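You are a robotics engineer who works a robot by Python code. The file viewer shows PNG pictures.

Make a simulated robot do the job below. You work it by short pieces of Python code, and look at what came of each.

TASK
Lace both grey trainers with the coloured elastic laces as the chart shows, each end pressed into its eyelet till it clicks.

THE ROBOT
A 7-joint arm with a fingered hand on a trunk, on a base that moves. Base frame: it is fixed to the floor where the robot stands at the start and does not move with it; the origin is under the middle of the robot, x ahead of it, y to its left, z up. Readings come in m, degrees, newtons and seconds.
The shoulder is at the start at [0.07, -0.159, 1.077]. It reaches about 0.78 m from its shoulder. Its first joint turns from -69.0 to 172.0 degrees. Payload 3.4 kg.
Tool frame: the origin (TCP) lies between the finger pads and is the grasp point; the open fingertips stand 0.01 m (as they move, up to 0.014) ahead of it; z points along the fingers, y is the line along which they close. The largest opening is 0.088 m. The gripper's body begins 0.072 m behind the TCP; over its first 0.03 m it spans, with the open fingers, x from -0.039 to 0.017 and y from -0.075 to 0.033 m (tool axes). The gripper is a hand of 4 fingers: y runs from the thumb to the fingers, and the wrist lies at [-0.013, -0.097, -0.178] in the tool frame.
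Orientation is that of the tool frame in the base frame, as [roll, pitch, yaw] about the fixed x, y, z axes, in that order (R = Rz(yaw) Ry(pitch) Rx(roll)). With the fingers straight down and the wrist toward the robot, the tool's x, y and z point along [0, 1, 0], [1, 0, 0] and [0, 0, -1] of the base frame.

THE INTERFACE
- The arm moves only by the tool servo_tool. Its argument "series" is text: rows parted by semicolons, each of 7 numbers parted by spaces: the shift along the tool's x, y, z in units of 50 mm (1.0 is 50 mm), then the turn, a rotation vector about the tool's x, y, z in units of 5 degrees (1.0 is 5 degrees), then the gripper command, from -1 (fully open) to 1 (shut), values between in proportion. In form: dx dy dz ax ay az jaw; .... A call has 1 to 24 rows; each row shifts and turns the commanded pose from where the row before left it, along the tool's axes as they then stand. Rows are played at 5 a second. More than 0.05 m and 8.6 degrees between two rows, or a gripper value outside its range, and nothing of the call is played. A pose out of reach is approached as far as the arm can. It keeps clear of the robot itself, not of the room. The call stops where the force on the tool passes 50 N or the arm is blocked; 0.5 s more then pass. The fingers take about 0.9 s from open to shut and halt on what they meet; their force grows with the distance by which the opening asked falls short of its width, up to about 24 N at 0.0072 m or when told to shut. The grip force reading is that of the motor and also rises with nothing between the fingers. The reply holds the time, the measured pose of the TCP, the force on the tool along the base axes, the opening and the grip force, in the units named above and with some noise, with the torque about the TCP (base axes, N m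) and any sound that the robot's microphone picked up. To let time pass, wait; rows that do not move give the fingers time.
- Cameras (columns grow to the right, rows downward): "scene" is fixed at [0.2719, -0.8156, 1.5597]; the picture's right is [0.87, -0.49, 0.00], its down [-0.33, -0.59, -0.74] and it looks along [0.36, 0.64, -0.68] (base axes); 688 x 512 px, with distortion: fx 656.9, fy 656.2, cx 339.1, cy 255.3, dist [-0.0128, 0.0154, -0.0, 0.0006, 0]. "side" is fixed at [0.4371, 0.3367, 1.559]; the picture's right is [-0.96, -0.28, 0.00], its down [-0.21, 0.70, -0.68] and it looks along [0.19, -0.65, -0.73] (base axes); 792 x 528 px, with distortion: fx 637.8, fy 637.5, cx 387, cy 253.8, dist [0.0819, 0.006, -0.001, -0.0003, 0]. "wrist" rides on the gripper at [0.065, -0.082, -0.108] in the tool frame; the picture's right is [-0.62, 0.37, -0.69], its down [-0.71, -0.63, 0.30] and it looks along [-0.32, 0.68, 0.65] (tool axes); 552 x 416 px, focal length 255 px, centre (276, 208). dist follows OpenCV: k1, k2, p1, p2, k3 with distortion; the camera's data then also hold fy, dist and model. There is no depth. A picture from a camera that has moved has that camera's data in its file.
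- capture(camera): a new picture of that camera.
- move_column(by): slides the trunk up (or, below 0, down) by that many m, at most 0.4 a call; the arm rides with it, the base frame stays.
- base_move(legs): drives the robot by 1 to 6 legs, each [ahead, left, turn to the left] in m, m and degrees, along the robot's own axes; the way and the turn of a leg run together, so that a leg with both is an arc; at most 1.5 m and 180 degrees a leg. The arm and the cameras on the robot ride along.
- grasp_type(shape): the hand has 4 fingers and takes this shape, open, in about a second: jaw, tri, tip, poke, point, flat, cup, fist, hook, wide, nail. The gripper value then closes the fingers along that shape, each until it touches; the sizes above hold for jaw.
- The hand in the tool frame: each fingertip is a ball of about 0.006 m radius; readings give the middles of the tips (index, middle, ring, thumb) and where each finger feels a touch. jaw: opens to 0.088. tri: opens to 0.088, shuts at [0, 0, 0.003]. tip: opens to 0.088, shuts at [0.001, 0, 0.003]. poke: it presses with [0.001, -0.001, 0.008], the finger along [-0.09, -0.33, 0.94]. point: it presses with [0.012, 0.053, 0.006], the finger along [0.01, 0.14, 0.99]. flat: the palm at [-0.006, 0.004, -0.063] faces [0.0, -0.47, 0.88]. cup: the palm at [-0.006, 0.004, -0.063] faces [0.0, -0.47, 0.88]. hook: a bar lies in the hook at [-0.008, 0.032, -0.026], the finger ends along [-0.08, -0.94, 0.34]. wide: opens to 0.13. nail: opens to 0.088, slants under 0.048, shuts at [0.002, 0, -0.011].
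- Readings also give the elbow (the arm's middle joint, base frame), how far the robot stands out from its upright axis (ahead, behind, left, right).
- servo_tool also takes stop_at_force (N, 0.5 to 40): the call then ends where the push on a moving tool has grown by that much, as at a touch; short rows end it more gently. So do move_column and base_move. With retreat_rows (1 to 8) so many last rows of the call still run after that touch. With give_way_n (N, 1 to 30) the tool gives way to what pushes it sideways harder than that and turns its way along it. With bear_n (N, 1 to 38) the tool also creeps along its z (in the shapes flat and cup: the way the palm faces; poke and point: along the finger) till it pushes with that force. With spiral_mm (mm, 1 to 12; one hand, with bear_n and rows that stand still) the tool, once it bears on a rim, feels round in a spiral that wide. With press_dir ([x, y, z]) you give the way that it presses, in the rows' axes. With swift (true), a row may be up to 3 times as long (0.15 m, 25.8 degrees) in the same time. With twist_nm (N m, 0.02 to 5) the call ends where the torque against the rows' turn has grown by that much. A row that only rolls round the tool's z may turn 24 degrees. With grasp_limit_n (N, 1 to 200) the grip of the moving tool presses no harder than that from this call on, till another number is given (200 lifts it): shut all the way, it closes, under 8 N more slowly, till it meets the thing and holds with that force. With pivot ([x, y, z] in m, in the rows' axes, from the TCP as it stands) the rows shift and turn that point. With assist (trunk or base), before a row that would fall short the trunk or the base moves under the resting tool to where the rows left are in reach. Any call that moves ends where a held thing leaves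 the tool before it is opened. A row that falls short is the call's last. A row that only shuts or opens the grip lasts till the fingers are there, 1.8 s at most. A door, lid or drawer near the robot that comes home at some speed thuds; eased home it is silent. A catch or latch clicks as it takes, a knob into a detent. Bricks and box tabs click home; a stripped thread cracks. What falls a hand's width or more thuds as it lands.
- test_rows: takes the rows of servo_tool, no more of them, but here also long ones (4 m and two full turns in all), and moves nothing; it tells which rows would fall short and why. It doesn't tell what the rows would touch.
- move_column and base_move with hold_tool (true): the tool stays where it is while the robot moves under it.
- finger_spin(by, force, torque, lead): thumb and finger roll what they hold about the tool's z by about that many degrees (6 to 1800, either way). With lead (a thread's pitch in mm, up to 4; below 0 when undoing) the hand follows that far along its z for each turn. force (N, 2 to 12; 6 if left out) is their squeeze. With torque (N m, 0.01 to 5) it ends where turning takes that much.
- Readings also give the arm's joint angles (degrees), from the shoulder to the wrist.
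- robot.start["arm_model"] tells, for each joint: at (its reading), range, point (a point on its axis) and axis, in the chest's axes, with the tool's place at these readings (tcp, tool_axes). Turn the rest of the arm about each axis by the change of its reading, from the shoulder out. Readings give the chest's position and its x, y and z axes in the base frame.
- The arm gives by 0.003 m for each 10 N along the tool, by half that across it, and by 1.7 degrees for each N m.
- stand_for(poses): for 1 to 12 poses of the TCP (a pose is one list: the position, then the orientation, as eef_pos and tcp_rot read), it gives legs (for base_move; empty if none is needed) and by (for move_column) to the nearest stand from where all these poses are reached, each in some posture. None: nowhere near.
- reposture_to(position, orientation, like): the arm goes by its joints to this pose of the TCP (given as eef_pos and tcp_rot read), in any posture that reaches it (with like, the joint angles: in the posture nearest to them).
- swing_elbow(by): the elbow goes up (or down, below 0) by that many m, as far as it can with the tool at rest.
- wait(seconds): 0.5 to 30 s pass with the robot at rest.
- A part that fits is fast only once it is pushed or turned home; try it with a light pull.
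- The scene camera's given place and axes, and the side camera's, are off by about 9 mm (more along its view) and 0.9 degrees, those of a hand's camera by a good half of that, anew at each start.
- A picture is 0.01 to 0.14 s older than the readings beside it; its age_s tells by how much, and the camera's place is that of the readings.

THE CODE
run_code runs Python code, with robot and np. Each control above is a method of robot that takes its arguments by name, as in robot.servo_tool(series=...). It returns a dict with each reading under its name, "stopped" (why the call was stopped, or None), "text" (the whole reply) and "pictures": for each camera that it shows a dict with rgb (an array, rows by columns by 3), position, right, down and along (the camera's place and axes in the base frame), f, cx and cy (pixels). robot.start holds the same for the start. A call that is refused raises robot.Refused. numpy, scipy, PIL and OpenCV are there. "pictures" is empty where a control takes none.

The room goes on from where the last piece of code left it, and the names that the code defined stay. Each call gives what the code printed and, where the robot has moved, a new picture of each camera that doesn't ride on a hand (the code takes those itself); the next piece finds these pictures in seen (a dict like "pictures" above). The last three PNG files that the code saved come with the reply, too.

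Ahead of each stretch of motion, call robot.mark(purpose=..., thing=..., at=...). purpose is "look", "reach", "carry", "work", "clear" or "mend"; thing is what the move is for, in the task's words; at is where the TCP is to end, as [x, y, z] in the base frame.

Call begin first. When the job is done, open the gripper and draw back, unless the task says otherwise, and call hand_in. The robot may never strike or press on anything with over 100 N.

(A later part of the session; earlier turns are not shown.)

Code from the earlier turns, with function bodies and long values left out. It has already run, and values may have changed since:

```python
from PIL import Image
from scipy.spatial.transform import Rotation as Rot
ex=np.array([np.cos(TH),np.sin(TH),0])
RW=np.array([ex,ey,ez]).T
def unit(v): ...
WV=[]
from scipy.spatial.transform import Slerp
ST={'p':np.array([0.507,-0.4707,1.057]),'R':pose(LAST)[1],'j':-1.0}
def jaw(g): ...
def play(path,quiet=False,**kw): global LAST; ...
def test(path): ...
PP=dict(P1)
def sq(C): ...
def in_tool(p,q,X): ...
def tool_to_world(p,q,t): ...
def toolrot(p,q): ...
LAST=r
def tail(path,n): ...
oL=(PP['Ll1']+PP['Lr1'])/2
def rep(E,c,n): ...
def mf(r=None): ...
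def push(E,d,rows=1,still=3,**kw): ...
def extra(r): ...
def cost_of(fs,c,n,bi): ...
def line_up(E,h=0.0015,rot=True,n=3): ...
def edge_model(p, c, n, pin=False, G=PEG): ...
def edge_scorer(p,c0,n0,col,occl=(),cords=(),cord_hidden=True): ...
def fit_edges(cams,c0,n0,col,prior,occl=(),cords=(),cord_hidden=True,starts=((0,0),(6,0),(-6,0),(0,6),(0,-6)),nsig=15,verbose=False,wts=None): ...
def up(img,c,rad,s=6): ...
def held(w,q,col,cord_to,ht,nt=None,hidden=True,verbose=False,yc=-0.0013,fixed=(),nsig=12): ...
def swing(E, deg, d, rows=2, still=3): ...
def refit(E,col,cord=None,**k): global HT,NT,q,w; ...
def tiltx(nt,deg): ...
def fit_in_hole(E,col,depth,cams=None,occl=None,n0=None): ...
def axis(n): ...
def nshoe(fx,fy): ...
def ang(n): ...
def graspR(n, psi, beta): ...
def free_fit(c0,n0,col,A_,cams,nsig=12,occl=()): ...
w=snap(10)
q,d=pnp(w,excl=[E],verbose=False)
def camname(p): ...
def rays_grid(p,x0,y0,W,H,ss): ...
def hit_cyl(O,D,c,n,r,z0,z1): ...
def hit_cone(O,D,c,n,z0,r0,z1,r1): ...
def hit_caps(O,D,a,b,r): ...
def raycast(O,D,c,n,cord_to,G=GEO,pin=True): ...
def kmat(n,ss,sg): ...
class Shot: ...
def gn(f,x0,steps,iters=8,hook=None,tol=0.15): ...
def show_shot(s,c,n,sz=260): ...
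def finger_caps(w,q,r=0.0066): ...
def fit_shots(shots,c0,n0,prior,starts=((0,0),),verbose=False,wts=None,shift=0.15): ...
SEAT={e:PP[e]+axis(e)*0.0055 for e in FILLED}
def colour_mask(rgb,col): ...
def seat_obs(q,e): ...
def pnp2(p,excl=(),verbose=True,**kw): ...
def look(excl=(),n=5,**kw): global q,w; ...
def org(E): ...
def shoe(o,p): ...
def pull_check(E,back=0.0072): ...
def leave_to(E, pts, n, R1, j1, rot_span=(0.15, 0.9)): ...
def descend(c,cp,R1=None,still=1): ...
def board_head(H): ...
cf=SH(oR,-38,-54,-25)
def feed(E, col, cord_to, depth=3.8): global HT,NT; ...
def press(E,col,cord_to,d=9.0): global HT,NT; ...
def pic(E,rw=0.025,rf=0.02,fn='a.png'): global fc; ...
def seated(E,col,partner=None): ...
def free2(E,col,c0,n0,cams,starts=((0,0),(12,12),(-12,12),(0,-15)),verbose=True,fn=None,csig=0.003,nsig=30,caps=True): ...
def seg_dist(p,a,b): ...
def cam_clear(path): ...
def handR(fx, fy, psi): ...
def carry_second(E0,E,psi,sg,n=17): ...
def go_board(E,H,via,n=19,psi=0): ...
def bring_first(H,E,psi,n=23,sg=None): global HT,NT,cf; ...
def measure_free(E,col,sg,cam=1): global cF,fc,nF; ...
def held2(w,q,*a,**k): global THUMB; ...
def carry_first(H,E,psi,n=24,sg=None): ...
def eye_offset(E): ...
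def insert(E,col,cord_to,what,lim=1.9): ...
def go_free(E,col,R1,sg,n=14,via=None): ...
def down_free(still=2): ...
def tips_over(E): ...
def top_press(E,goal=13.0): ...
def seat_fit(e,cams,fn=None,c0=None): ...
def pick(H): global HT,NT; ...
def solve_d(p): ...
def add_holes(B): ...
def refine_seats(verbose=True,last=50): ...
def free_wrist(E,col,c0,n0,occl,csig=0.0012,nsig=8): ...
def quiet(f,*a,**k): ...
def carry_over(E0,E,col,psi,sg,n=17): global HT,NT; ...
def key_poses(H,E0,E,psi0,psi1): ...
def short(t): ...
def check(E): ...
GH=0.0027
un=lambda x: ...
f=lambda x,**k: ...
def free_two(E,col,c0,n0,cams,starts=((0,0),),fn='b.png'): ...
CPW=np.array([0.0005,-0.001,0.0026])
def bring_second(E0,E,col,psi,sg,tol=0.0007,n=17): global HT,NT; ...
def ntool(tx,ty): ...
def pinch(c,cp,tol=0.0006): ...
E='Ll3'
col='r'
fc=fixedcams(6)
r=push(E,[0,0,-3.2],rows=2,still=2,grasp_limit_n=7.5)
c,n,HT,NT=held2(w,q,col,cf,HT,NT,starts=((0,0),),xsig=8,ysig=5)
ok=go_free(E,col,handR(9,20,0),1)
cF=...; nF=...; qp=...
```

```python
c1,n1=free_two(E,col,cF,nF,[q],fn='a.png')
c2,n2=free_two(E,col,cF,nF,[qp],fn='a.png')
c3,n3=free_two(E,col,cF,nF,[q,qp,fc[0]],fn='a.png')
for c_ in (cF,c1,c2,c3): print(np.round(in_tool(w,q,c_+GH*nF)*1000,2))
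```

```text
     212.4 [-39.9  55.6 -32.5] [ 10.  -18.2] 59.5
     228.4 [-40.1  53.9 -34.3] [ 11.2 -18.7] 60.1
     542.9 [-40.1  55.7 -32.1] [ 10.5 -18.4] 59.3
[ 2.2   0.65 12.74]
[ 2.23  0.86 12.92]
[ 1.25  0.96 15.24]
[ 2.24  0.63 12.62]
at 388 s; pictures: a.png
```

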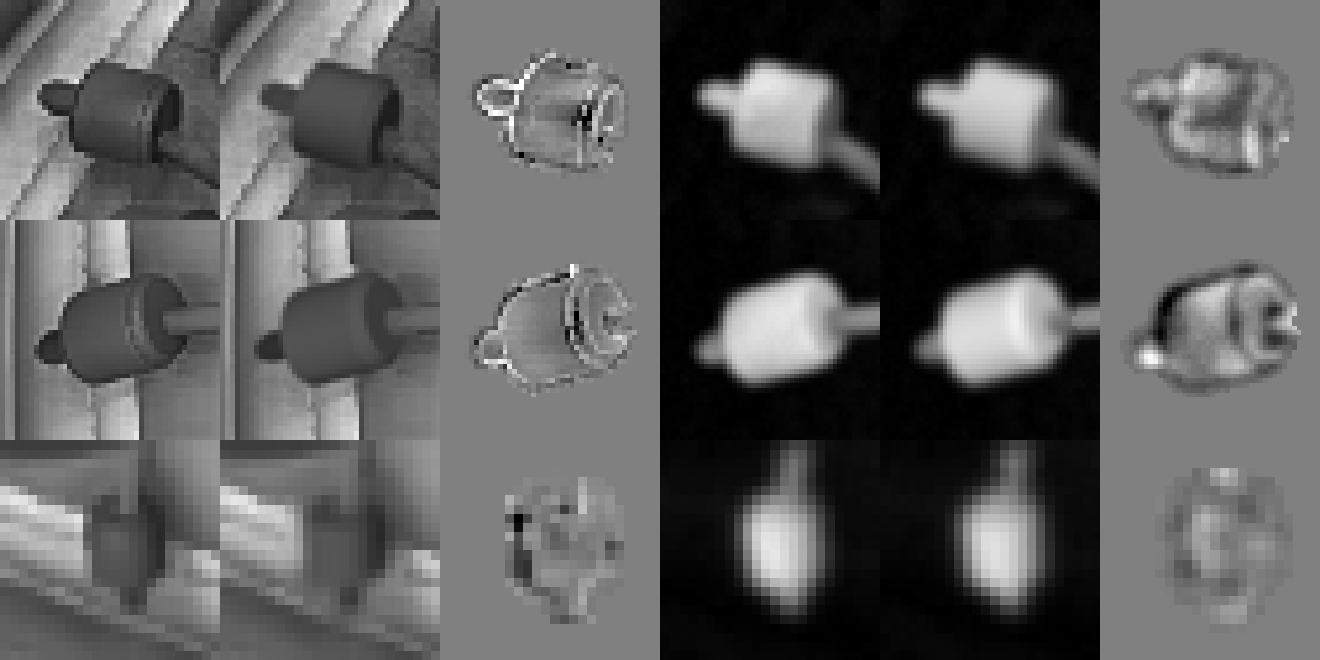

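```python
ray=unit(cF-np.array(q['position']));A=SEAT[E]
print('ray in tool',np.round(toolrot(w,q).T@ray,2))
for d in (-2,0,2,4):
    c1,n1=free_two(E,col,cF+ray*d/1000,nF,[q],fn='a.png');print(d,np.round(in_tool(w,q,c1+GH*n1)*1000,2))
# ray intersection
def tri2(q1,c1,q2,c2):
    p1=np.array(q1['position']);p2=np.array(q2['position']);d1=unit(c1-p1);d2=unit(c2-p2)
    t=np.linalg.lstsq(np.c_[d1,-d2],p2-p1,rcond=None)[0];return p1+d1*t[0],p2+d2*t[1],np.degrees(np.arccos(d1@d2))
a_,b_,an=tri2(q,c1,qp,c2);print(shoe(oL,a_),shoe(oL,b_),an)
```

```text
ray in tool [-0.41  0.51  0.76]
     209.5 [-39.6  55.3 -32.7] [ 10.7 -18.1] 59.6
-2 [ 2.08  1.14 13.21]
     212.4 [-39.9  55.6 -32.5] [ 10.  -18.2] 59.5
0 [ 2.24  0.84 12.91]
     202.8 [-38.9  54.2 -33.9] [ 10.8 -18.4] 60.0
2 [ 1.39  2.02 14.56]
     199.9 [-38.3  53.3 -34.8] [ 11.3 -18.9] 60.3
4 [ 0.82  2.77 15.69]
[-40.1  56.  -32.1] [-40.2  55.8 -31.9] 23.281492826873716
at 388 s; pictures: a.png
```

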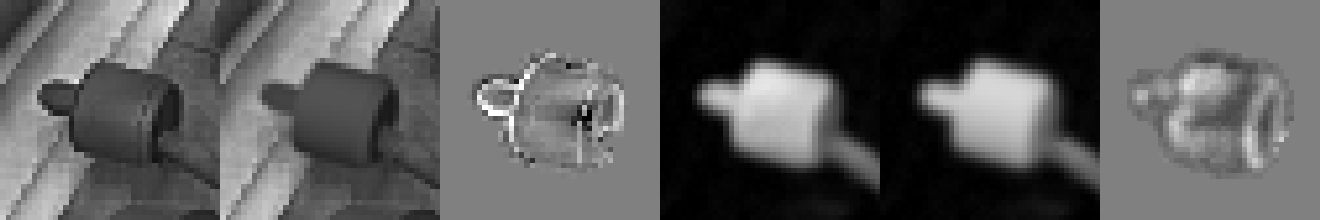

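```python
cF=cF+ray*0.001;q1=q
down_free()
c1,n1=free_two(E,col,cF,nF,[q,q1,qp],fn='b.png');print(np.round(in_tool(w,q,c1+GH*n1)*1000,2))
c2,n2=free_two(E,col,cF,nF,[q],fn='a.png');print(np.round(in_tool(w,q,c2+GH*n2)*1000,2))
Image.fromarray(w['rgb'].astype(np.uint8)).crop((200,200,340,320)).resize((980,840),Image.BICUBIC).save('c.png')
```

```text
to go (tool) [ 1.3  2.2 10.9]
[-0.1   2.45  1.53] None [0.0004, 0.0163, 0.0031] [0.0001, -0.0177, 0.0032]
pnp mm [ 0.29 -0.54  0.23] deg [ 0.13 -0.1   0.01] sd [0.06 0.06 0.11] Ll5:0.0 hLel:0.5 hLer:0.4 oLcl:0.1 oLcr:0.1 oLdl:0.1 oLdr:0.4 sRl1:0.1 sRl2:0.2 sRr2:0.6
contact point in tool [-0.89 -2.69  3.48]
     690.4 [-40.   55.7 -32.2] [ 10.3 -18.3] 59.4
[-0.4  -3.18  2.68]
     193.6 [-39.   54.3 -33.8] [  9.9 -17.8] 59.9
[-1.28 -1.94  4.44]
at 390 s; pictures: scene, side, b.png, a.png, c.png
```

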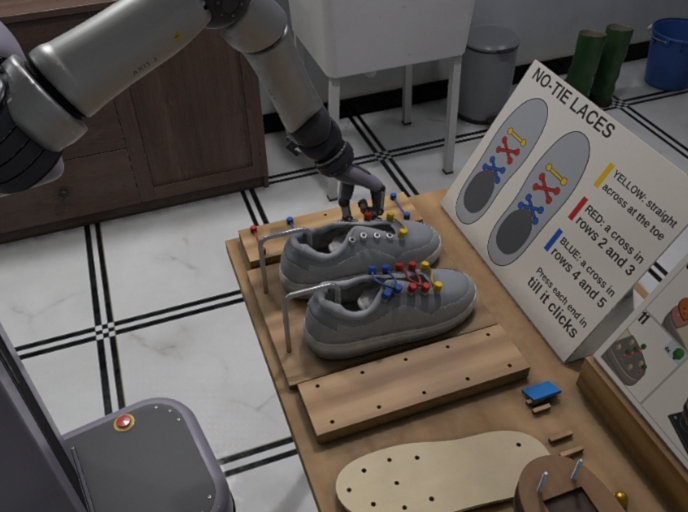

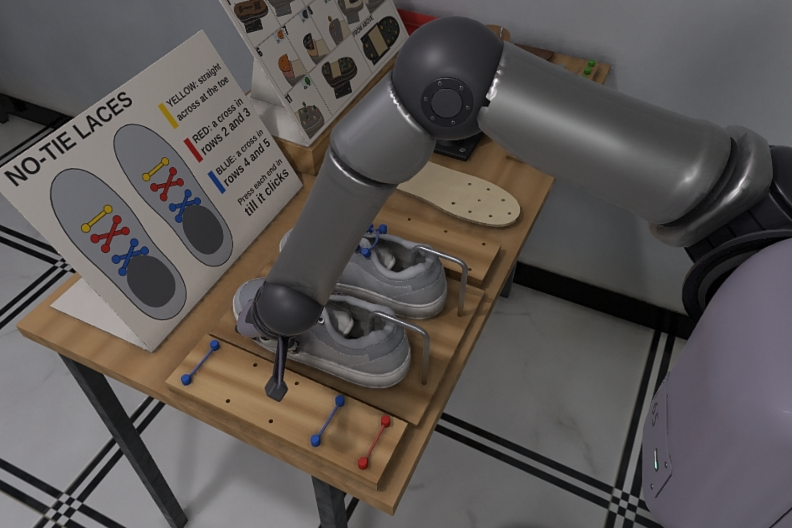

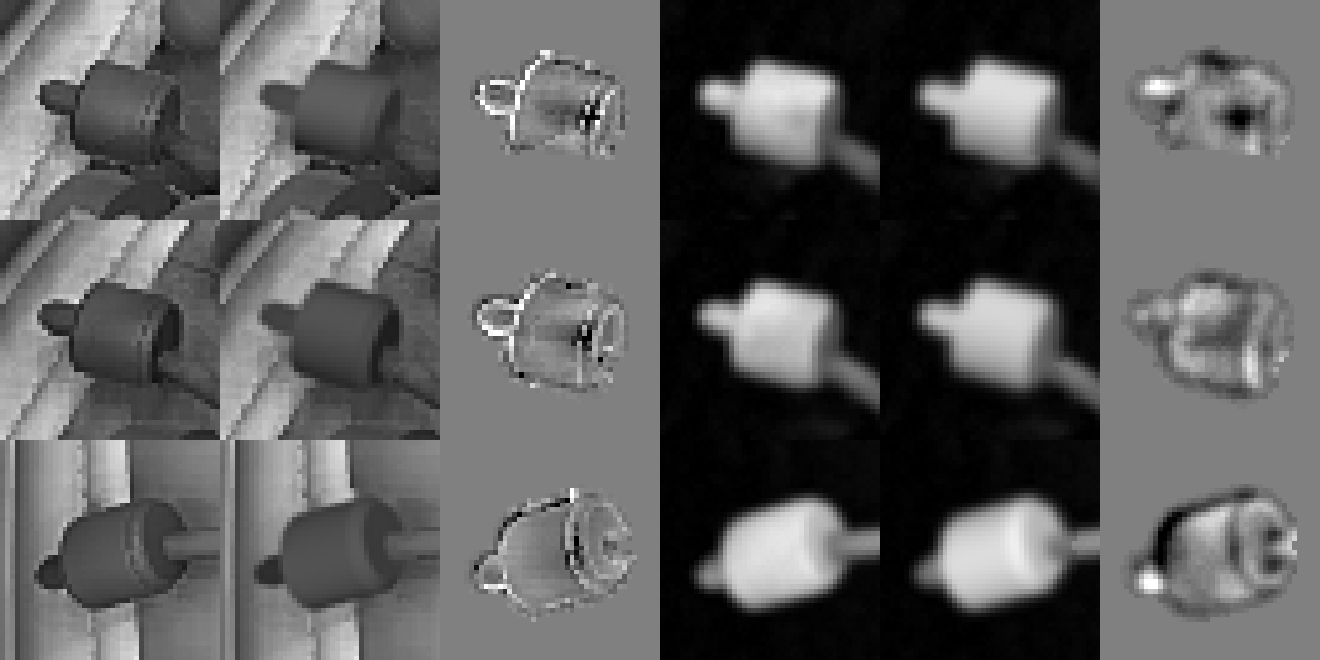

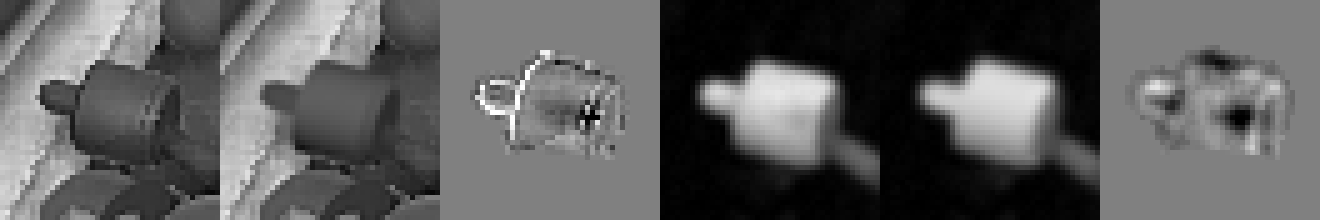

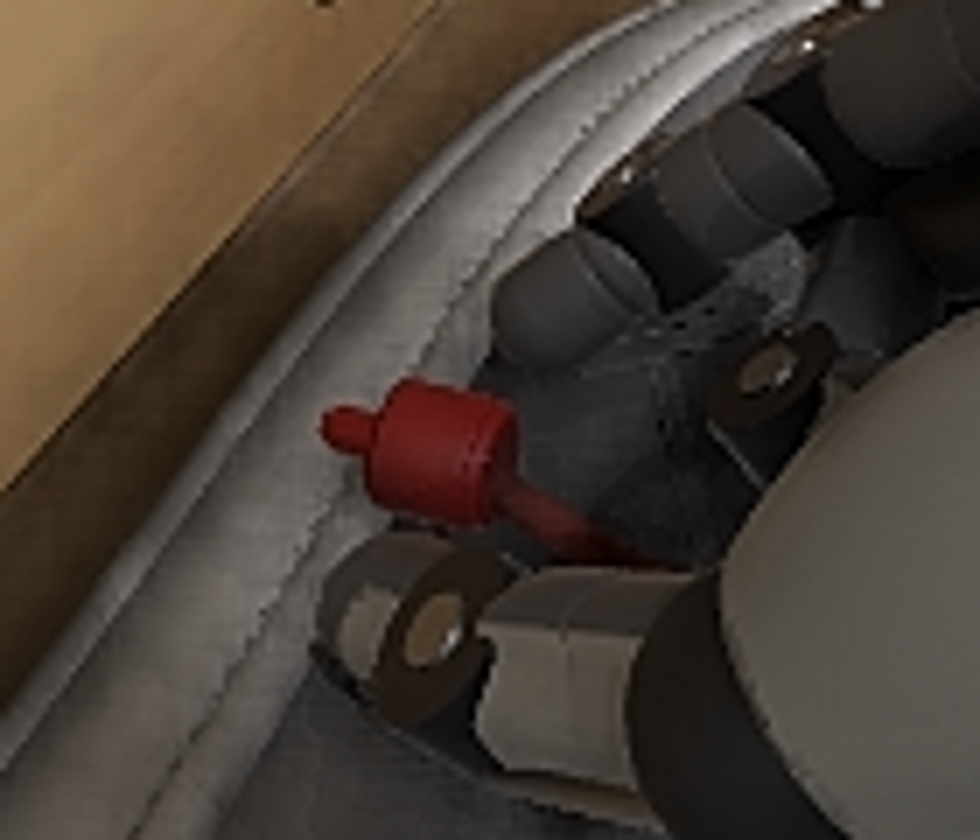

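```python
print(LAST['text'])
ft=np.array(LAST['fingertips'])
for f_ in ft: print(np.round(f_*1000,1),shoe(oL,tool_to_world(w,q,f_)))
print('F in shoe',np.round(mf()@RW,2),'in tool',np.round(mf()@toolrot(w,q),2))
print(shoe(oL,cF),shoe(oL,cF+GH*nF))
Image.fromarray(w['rgb'].astype(np.uint8)).resize((1380,1040),Image.BICUBIC).save('c.png')
```

```text
clock: 389.6
eef_pos: [0.7134, -0.0966, 0.8543]
tcp_rot: [-170.8, 19.6, 82.8]
wrist_force: [-0.4, 2.5, 1.8]
mean force: [-0.1, 2.45, 1.53]
wrist_torque: [-0.01, 0.01, 0.01]
finger_gap: 0.0221
finger_force: 0.0
shape: tip
fingertips: [[0.0004, 0.0163, 0.0031], [-0.0065, -0.003, -0.0386], [-0.0202, -0.0056, -0.0471], [0.0001, -0.0177, 0.0032]]
touch: [[-0.0042, 0.016, 0.0094], -, -, -]
joint angles: [117.0, -2.3, 11.3, 92.7, 87.1, 32.0, -86.8]
elbow: [0.5111, -0.0923, 1.2899]
joints allow a turn about the tool's z of: [90.0, -30.0]
trunk travel left (down, up): [-0.81, 0.03]
robot x, y, heading: [0.181, 0.0509, -0.2]
stands out: [0.583, 0.244, 0.246, 0.246]
chest position: [0.1791, 0.0485, 1.1878]
chest axes: [[1.0, -0.0013, -0.0007], [0.0013, 1.0, 0.0002], [0.0007, -0.0002, 1.0]]
[ 0.4 16.3  3.1] [-20.4  55.5 -33.3]
[ -6.5  -3.  -38.6] [-33.3  63.   10.7]
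[-20.2  -5.6 -47.1] [-34.   53.   23.6]
[  0.1 -17.7   3.2] [-54.   55.2 -28.2]
F in shoe [-0.53  2.39  1.53] in tool [ 1.77 -0.76 -2.16]
[-39.6  55.  -32.9] [-39.2  54.1 -30.4]
at 390 s; pictures: c.png
```

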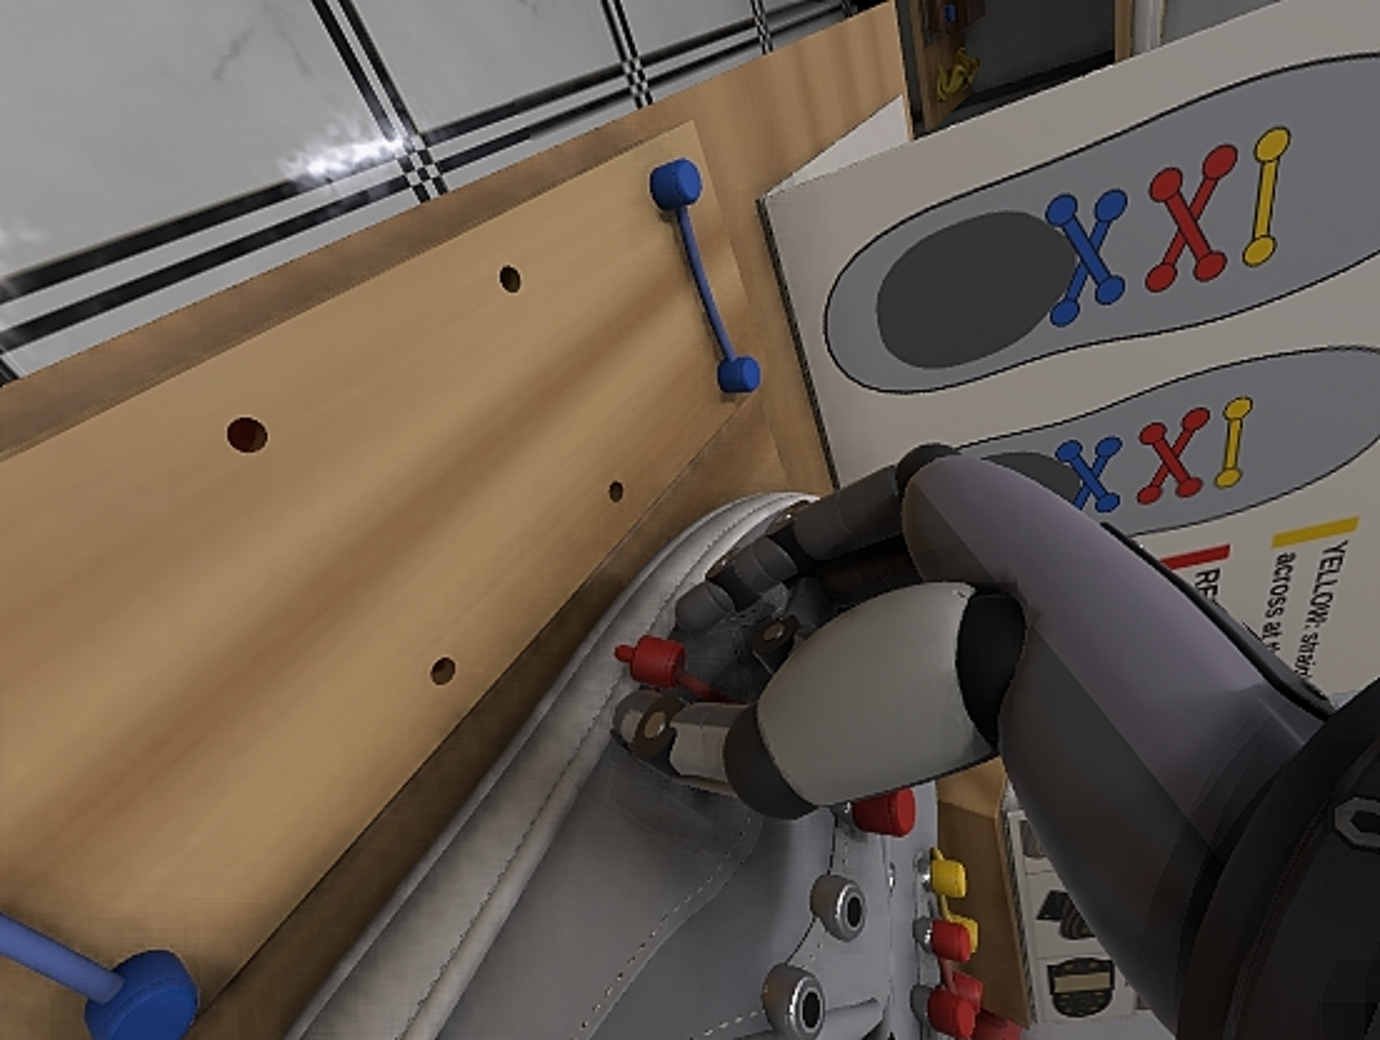

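```python
def grab_second(E0,col,tol=0.0007):
    global HT,NT
    r=pinch(cF+GH*nF,CPW,tol=tol);tc=r.get('touch')
    if not(tc and tc[0] and tc[3] and tc[0][1]-tc[3][1]>0.009): print('NOT HELD');return False
    ft=np.array(r['fingertips']);NT=toolrot(w,q).T@nF;NT[1]*=.7;NT=unit(NT);HT=np.array([0.0009,(ft[0][1]+ft[3][1])/2+.0003,0.0022])-GH*NT
    look(verbose=False);c,n_,HT,NT=held2(w,q,col,SEAT[E0],HT,NT,starts=((0,0),),xsig=8,ysig=6,fn='b.png')
    mid=(ft[0]+ft[3])/2;print('F',mf(),'offset',round((HT-mid)@unit(np.cross(NT,[0,1,0]))*1000,2),'height of pinch',round((mid-HT)@NT*1000,2));return True
E0,E='Ll3','Lr2'
grab_second(E0,col,tol=0.002)
```

```text
centring by [-0. -0.  0.]
pinch 0.0063 6.0 None [] [0.0012, 0.0084, 0.0043] [0.0003, -0.0112, 0.002] [[-0.0002, 0.0053, 0.0048], None, None, [0.0002, -0.0059, 0.0021]]
     147.6 [ 0.1  -1.46  6.34] [-38.2   2.2]
F [0.74 2.38 0.84] offset -2.49 height of pinch 2.1
at 392 s; pictures: scene, side, b.png
```

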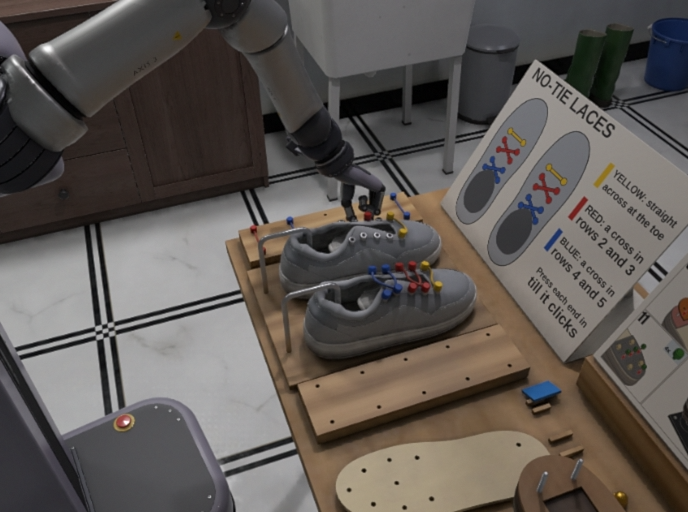

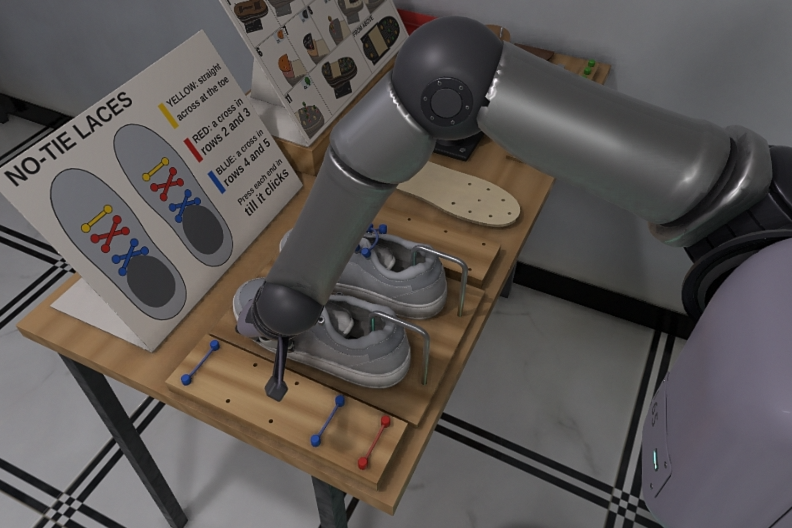

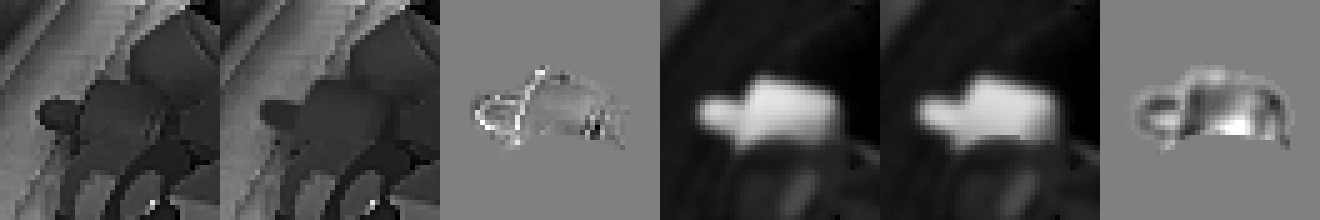

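```python
print(len(WV),WV[-1].keys())
print(LAST['text'])
Image.fromarray(np.clip(w['rgb']*1.8,0,255).astype(np.uint8)).crop((225,220,315,300)).resize((1080,960),Image.BICUBIC).save('c.png')
```

```text
176 dict_keys(['position', 'right', 'down', 'along', 'f', 'cx', 'cy', 'age_s', 'rgb', 'tcp', 'R', 'q', 'tag', 'det', 'ob'])
clock: 391.7
eef_pos: [0.7133, -0.0971, 0.8542]
tcp_rot: [-170.8, 19.6, 82.7]
wrist_force: [-0.1, 2.4, 0.3]
mean force: [0.74, 2.38, 0.84]
wrist_torque: [0.05, -0.01, 0.01]
finger_gap: 0.0063
finger_force: 6.0
shape: tip
fingertips: [[0.0012, 0.0084, 0.0043], [-0.0069, -0.0028, -0.048], [-0.0212, -0.0044, -0.0525], [0.0003, -0.0112, 0.002]]
touch: [[-0.0002, 0.0053, 0.0048], -, -, [0.0002, -0.0059, 0.0021]]
joint angles: [117.1, -2.2, 11.2, 92.7, 87.2, 32.0, -86.8]
elbow: [0.5111, -0.0923, 1.2899]
joints allow a turn about the tool's z of: [90.0, -30.0]
trunk travel left (down, up): [-0.81, 0.03]
robot x, y, heading: [0.181, 0.0508, -0.2]
stands out: [0.584, 0.244, 0.247, 0.246]
chest position: [0.1792, 0.0484, 1.1878]
chest axes: [[1.0, -0.0014, -0.0009], [0.0014, 1.0, 0.0002], [0.0009, -0.0002, 1.0]]
at 392 s; pictures: c.png
```

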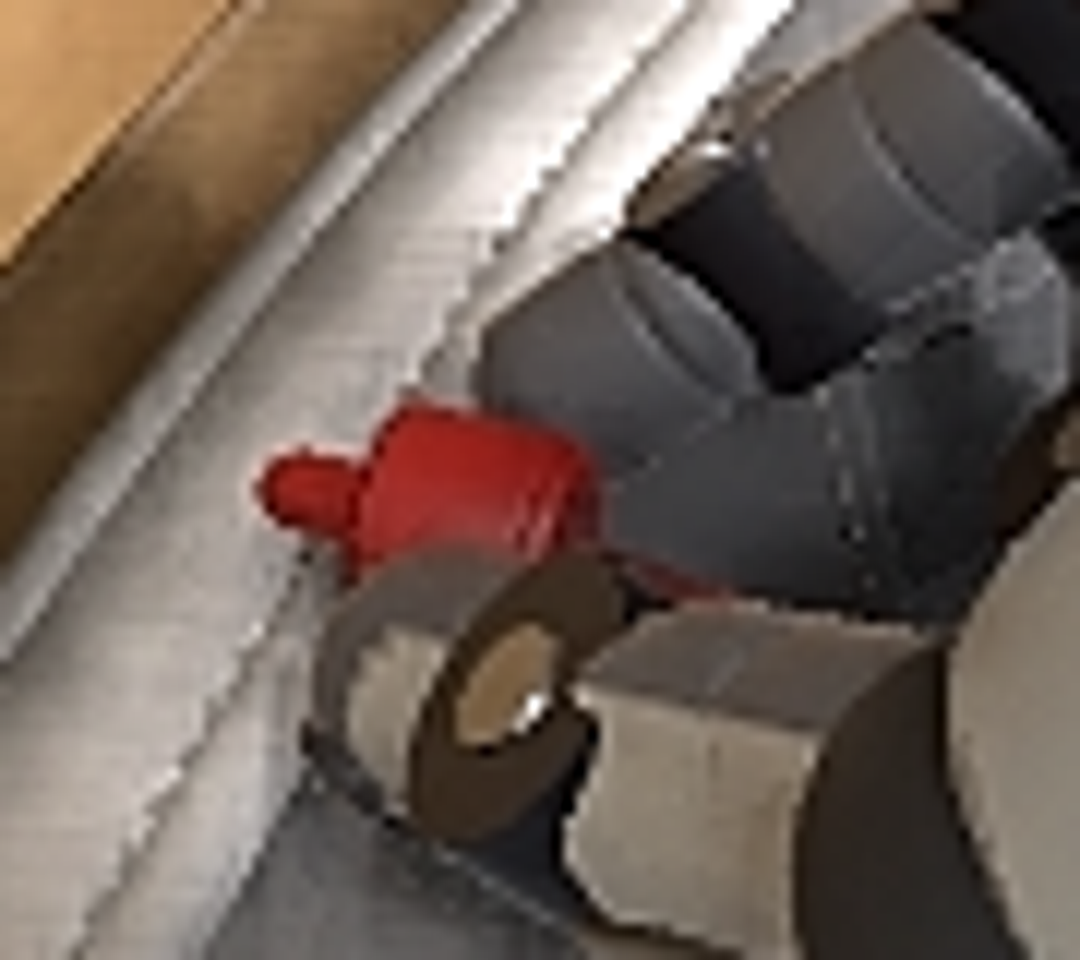

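```python
Rt=toolrot(w,q);cF=tool_to_world(w,q,HT);nF=Rt@NT;print(shoe(oL,cF),ang(nF),'cmd-meas',np.round((ST['p']-np.array(LAST['eef_pos']))*1000,1))
dR=Rot.from_rotvec(nF*np.radians(12)).as_matrix();R0=ST['R'].copy();R1=dR@R0;Rt1=dR@Rt
t0=tool_to_world(w,q,[0,0,0]);dl=(cF+GH*nF)-(t0+Rt1@CPW)+mf()*0.00015;print('shift in shoe',np.round(dl@RW*1000,2))
p0=ST['p'].copy();sl=Slerp([0,1],Rot.from_matrix([R0,R1]))
path=[(p0,R0,jaw(.017)),(p0+dl*.3,sl(.5).as_matrix(),jaw(.017)),(p0+dl,R1,jaw(.017))]
print(test(path).split('\n')[0],cam_clear(path))
robot.mark(purpose='mend',thing='free end of the red lace, centre the pinch',at=list(p0+dl))
r=play(tail(path,2),quiet=True);print(mf(),r['stopped'],r['fingertips'][0],r['fingertips'][3],r.get('touch'))
look();c1,n1=free_two(E0,col,cF,nF,[q],fn='b.png');print(np.round(in_tool(w,q,c1+GH*n1)*1000,2),np.round(in_tool(w,q,cF+GH*nF)*1000,2))
Image.fromarray(np.clip(w['rgb']*1.8,0,255).astype(np.uint8)).crop((225,220,315,300)).resize((1080,960),Image.BICUBIC).save('c.png')
```

```text
[-38.5  53.8 -33.8] [ 10.9 -18.9] cmd-meas [0.4 0.4 0.8]
shift in shoe [-0.7  -1.97 -0.54]
every row is in reach 120
[0.11 4.69 2.74] None [0.0008, 0.014, 0.0034] [0.0021, -0.0142, 0.002] [None, None, None, [-0.0028, -0.0162, 0.0098]]
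pnp mm [-0.05  0.36 -0.07] deg [ 0.04 -0.07  0.01] sd [0.06 0.07 0.12] Ll5:0.1 hLel:0.4 hLer:0.4 oLcl:0.2 oLcr:0.2 oLdl:0.1 oLdr:0.4 sRl1:0.1
     148.8 [-38.9  53.6 -34.5] [  8.8 -18.1] 60.2
[-0.73 -0.99  5.11] [-0.88 -0.55  4.4 ]
at 394 s; pictures: scene, side, b.png, c.png
```

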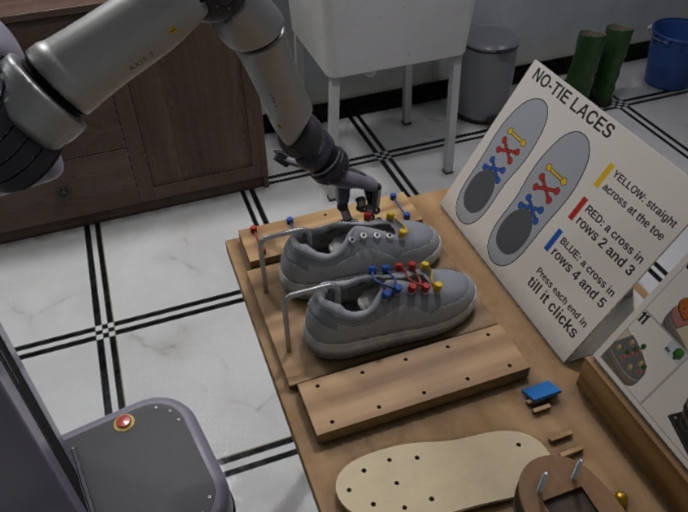

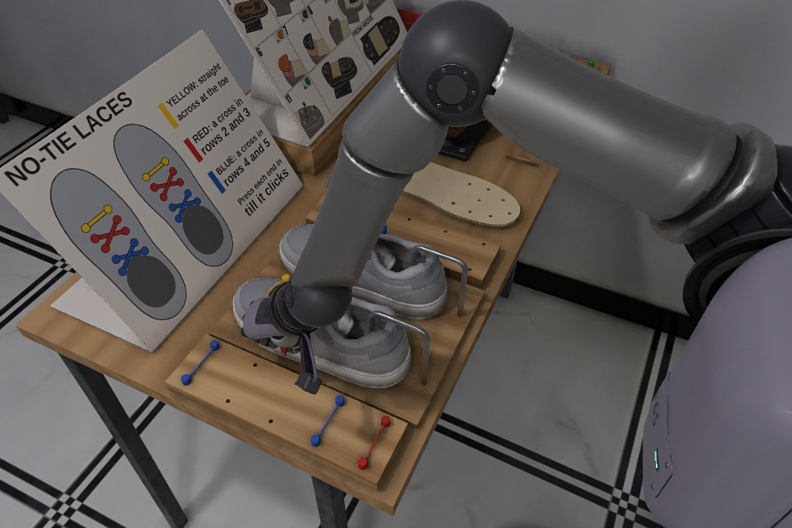

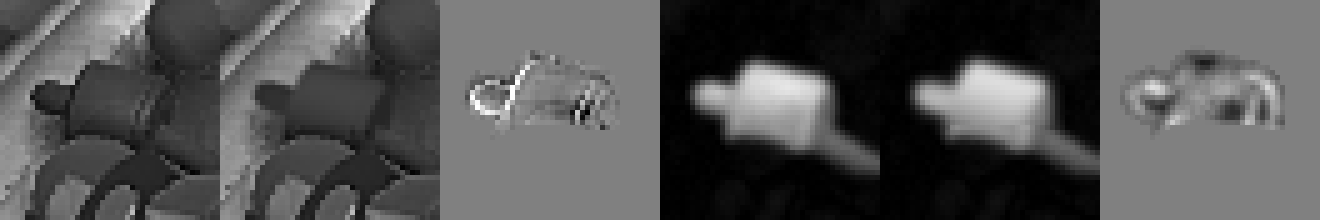

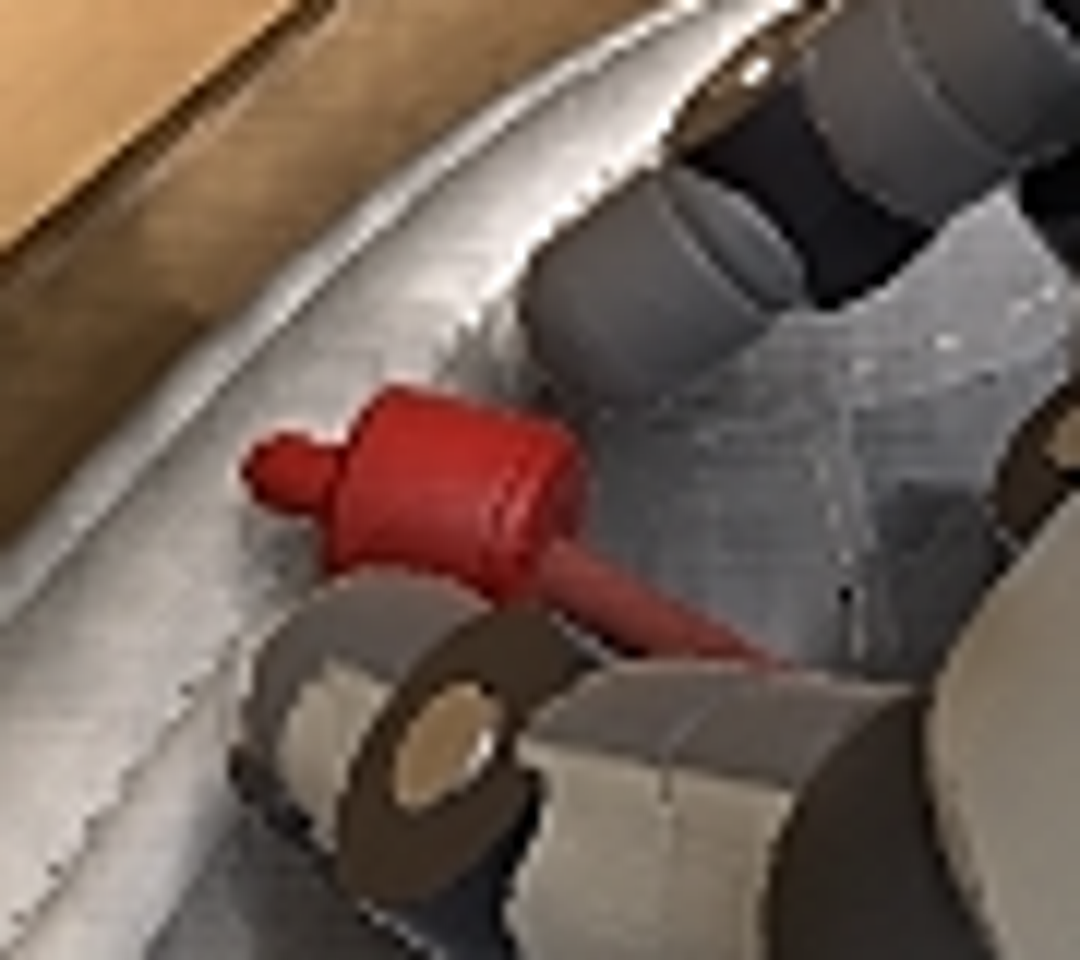

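```python
out=unit(np.cross(nF,ex));print(np.round(out@RW,2))
R2=Rot.from_rotvec(nF*np.radians(3)).as_matrix()@R0;p2=p0+nF*0.0009-out*0.0004
sl=Slerp([0,1],Rot.from_matrix([ST['R'],R2]));p1=ST['p'].copy()
path=[(p1+(p2-p1)*.7,sl(.55).as_matrix(),jaw(.017)),(p2,R2,jaw(.017)),(p2,R2,jaw(.017))]+[(p2,R2,1.0)]*3
robot.mark(purpose='mend',thing='free end of the red lace, centre the pinch',at=list(p2))
r=play(path,quiet=True,grasp_limit_n=7.5);print(mf(),r['finger_gap'],r['finger_force'],r['stopped'],r['fingertips'][0],r['fingertips'][3],r.get('touch'))
def held_state(E0,col):
    global HT,NT
    ft=np.array(LAST['fingertips']);look(verbose=False);NT=toolrot(w,q).T@nF;NT[1]*=.7;NT=unit(NT);HT=np.array([0.0004,(ft[0][1]+ft[3][1])/2+.0003,0.0028])-GH*NT
    c,n_,HT,NT=held2(w,q,col,SEAT[E0],HT,NT,starts=((0,0),),xsig=8,ysig=6,fn='b.png')
    mid=(ft[0]+ft[3])/2;print('offset',round((HT-mid)@unit(np.cross(NT,[0,1,0]))*1000,2),'height of pinch',round((mid-HT)@NT*1000,2))
held_state(E0,col)
```

```text
[0.   0.95 0.32]
[0.31 2.11 0.43] 0.0102 3.6 None [0.0016, 0.0088, 0.0028] [-0.0001, -0.0125, 0.0017] [[0.001, 0.0052, 0.0036], None, None, [-0.0016, -0.008, 0.0045]]
     176.2 [ 1.33 -1.64  6.99] [-37.3  -1.5]
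offset -2.41 height of pinch 4.13
at 396 s; pictures: scene, side, b.png
```

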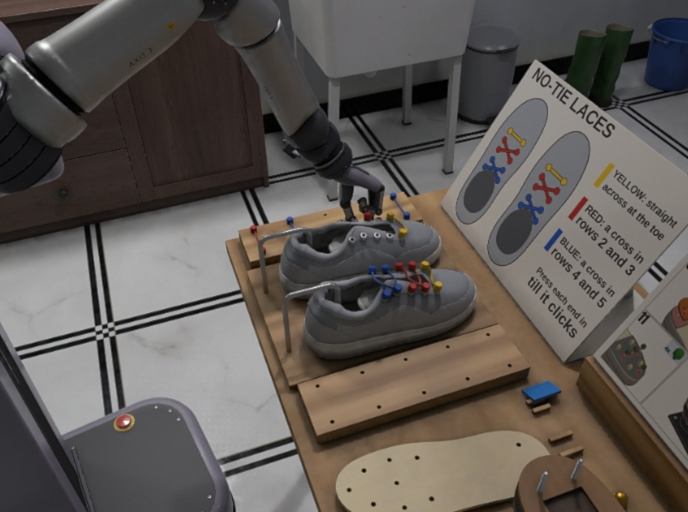

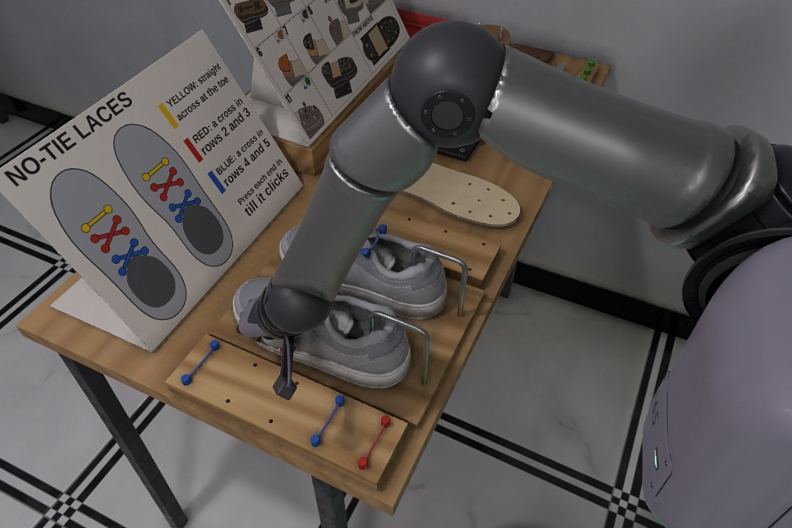

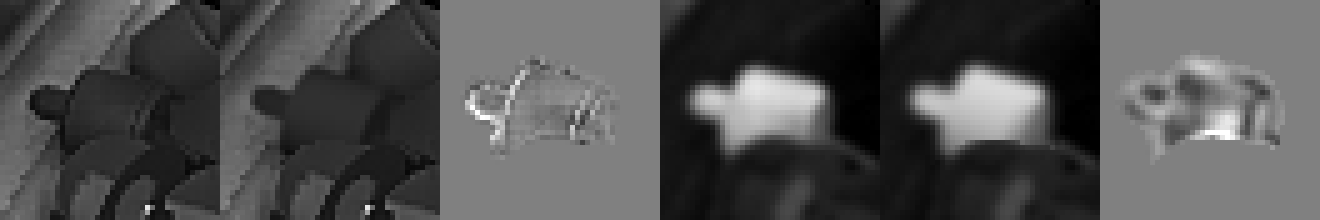

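```python
r=play([(ST['p'],ST['R'],1.0)]*2,quiet=True);print(mf(),r['finger_gap'],r['finger_force'],r['stopped'],r['fingertips'][0],r['fingertips'][3],r.get('touch'))
held_state(E0,col)
Image.fromarray(np.clip(w['rgb']*1.8,0,255).astype(np.uint8)).crop((225,220,315,300)).resize((1080,960),Image.BICUBIC).save('c.png')
```

```text
[0.   0.1  0.58] 0.0102 4.2 None [0.0016, 0.0088, 0.0028] [-0.0001, -0.0125, 0.0017] [[0.0004, 0.0046, 0.0042], None, None, [-0.0003, -0.0073, 0.0045]]
     179.4 [ 1.47 -1.91  6.43] [-37.7  -1.4]
offset -1.98 height of pinch 3.75
at 397 s; pictures: scene, side, b.png, c.png
```

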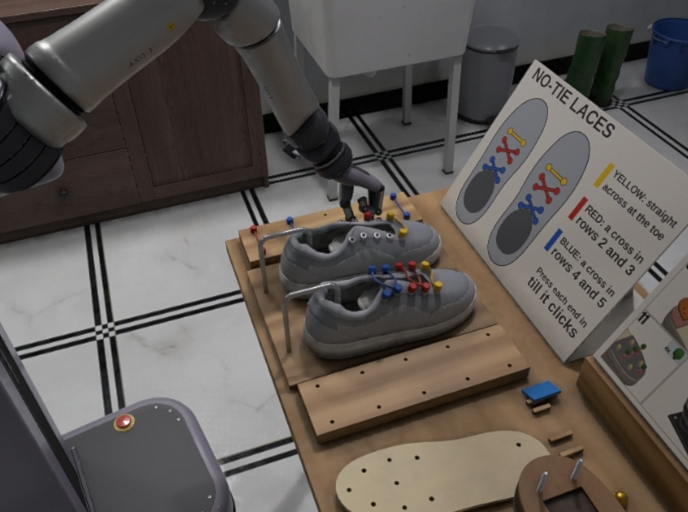

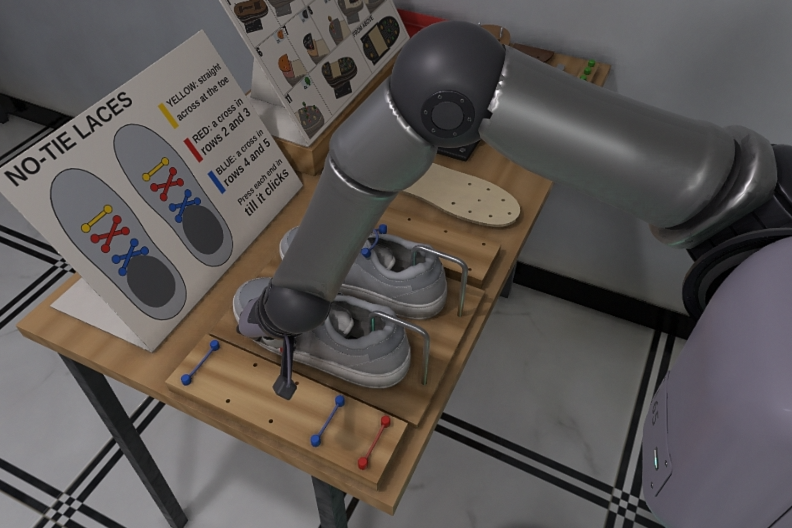

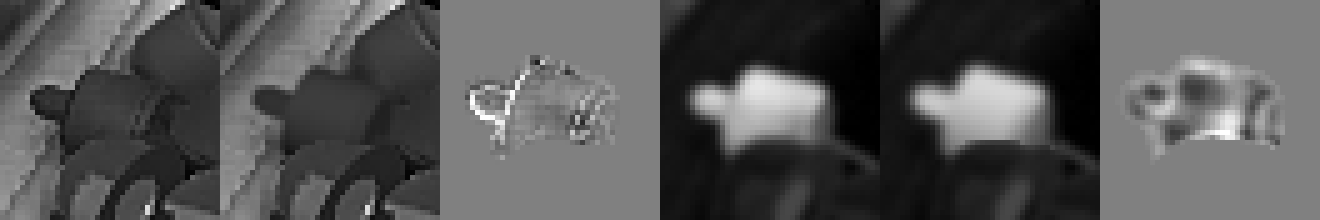

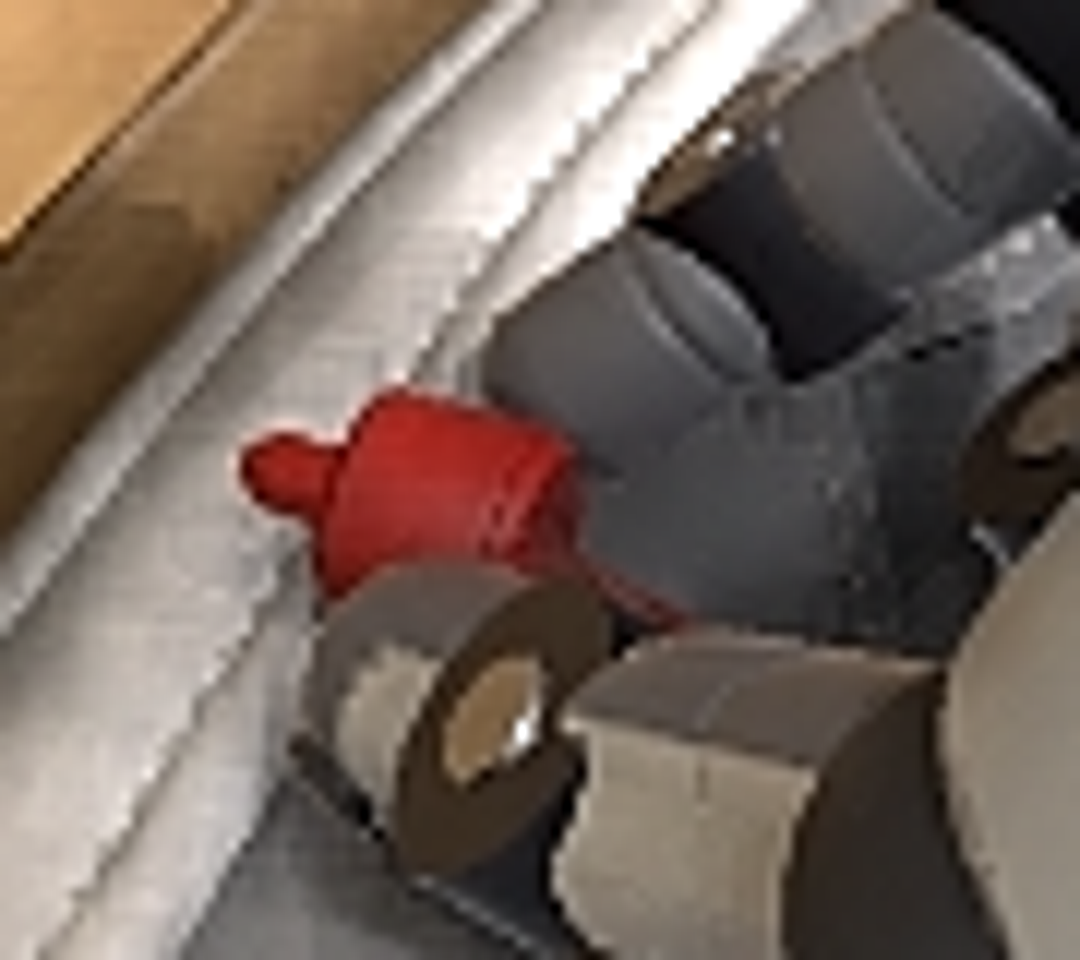

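```python
print(carry_over(E0,E,col,45,1));print(LAST['touch'],LAST['finger_gap'],LAST['finger_force'])
```

```text
cord [58, 55, 51, 46, 41, 35, 31, 30, 29, 30, 33, 39, 44, 49, 52, 54, 55, 55] camera 57
every row is in reach
clock=400.6 pos=[0.7166, -0.1822, 0.914] rot=[175.8, 25.1, 122.3] force=[0.8, -0.2, -0.6] gap=0.009 force=3.8 joint angles=[130.3, 35.1, 8.4, 111.8, 2.1, 24.4, -77.3] | stopped: None | touch: [[0.001, 0.0053, 0.0032], -, -, [-0.0007, -0.0069, 0.0046]] / joints allow a turn about the tool's z of: [340.0, -190.0]
[] [0.0016, 0.0088, 0.0028] [-0.0002, -0.0116, 0.0025]
pnp mm [-1.25  0.93  0.26] deg [ 0.25  0.12 -0.22] sd [0.05 0.09 0.23] Ll4:0.5 Ll5:0.1 Lr3:0.2 Lr4:0.1 Lr5:0.1 hLel:0.1 hLer:0.3 oLcr:0.6 oLdl:0.0 oLdr:0.6 sRl2:0.8 sLl1:0.3 sLl3:0.9
     210.7 [ 0.95 -1.5   7.34] [-38.3   1. ]
     211.5 [ 0.62 -1.11  7.87] [-37.   -0.2]
     212.2 [ 1.03 -1.58  7.16] [-38.5   1. ]
Lr2 tip (eyelet axes) [-1.58 -1.89  6.38] tilt [2.  1.1] centre [-1.1 -1.6 19.4]
True
[[0.001, 0.0053, 0.0032], None, None, [-0.0007, -0.0069, 0.0046]] 0.009 3.8
at 401 s; pictures: scene, side, b.png, a.png
```

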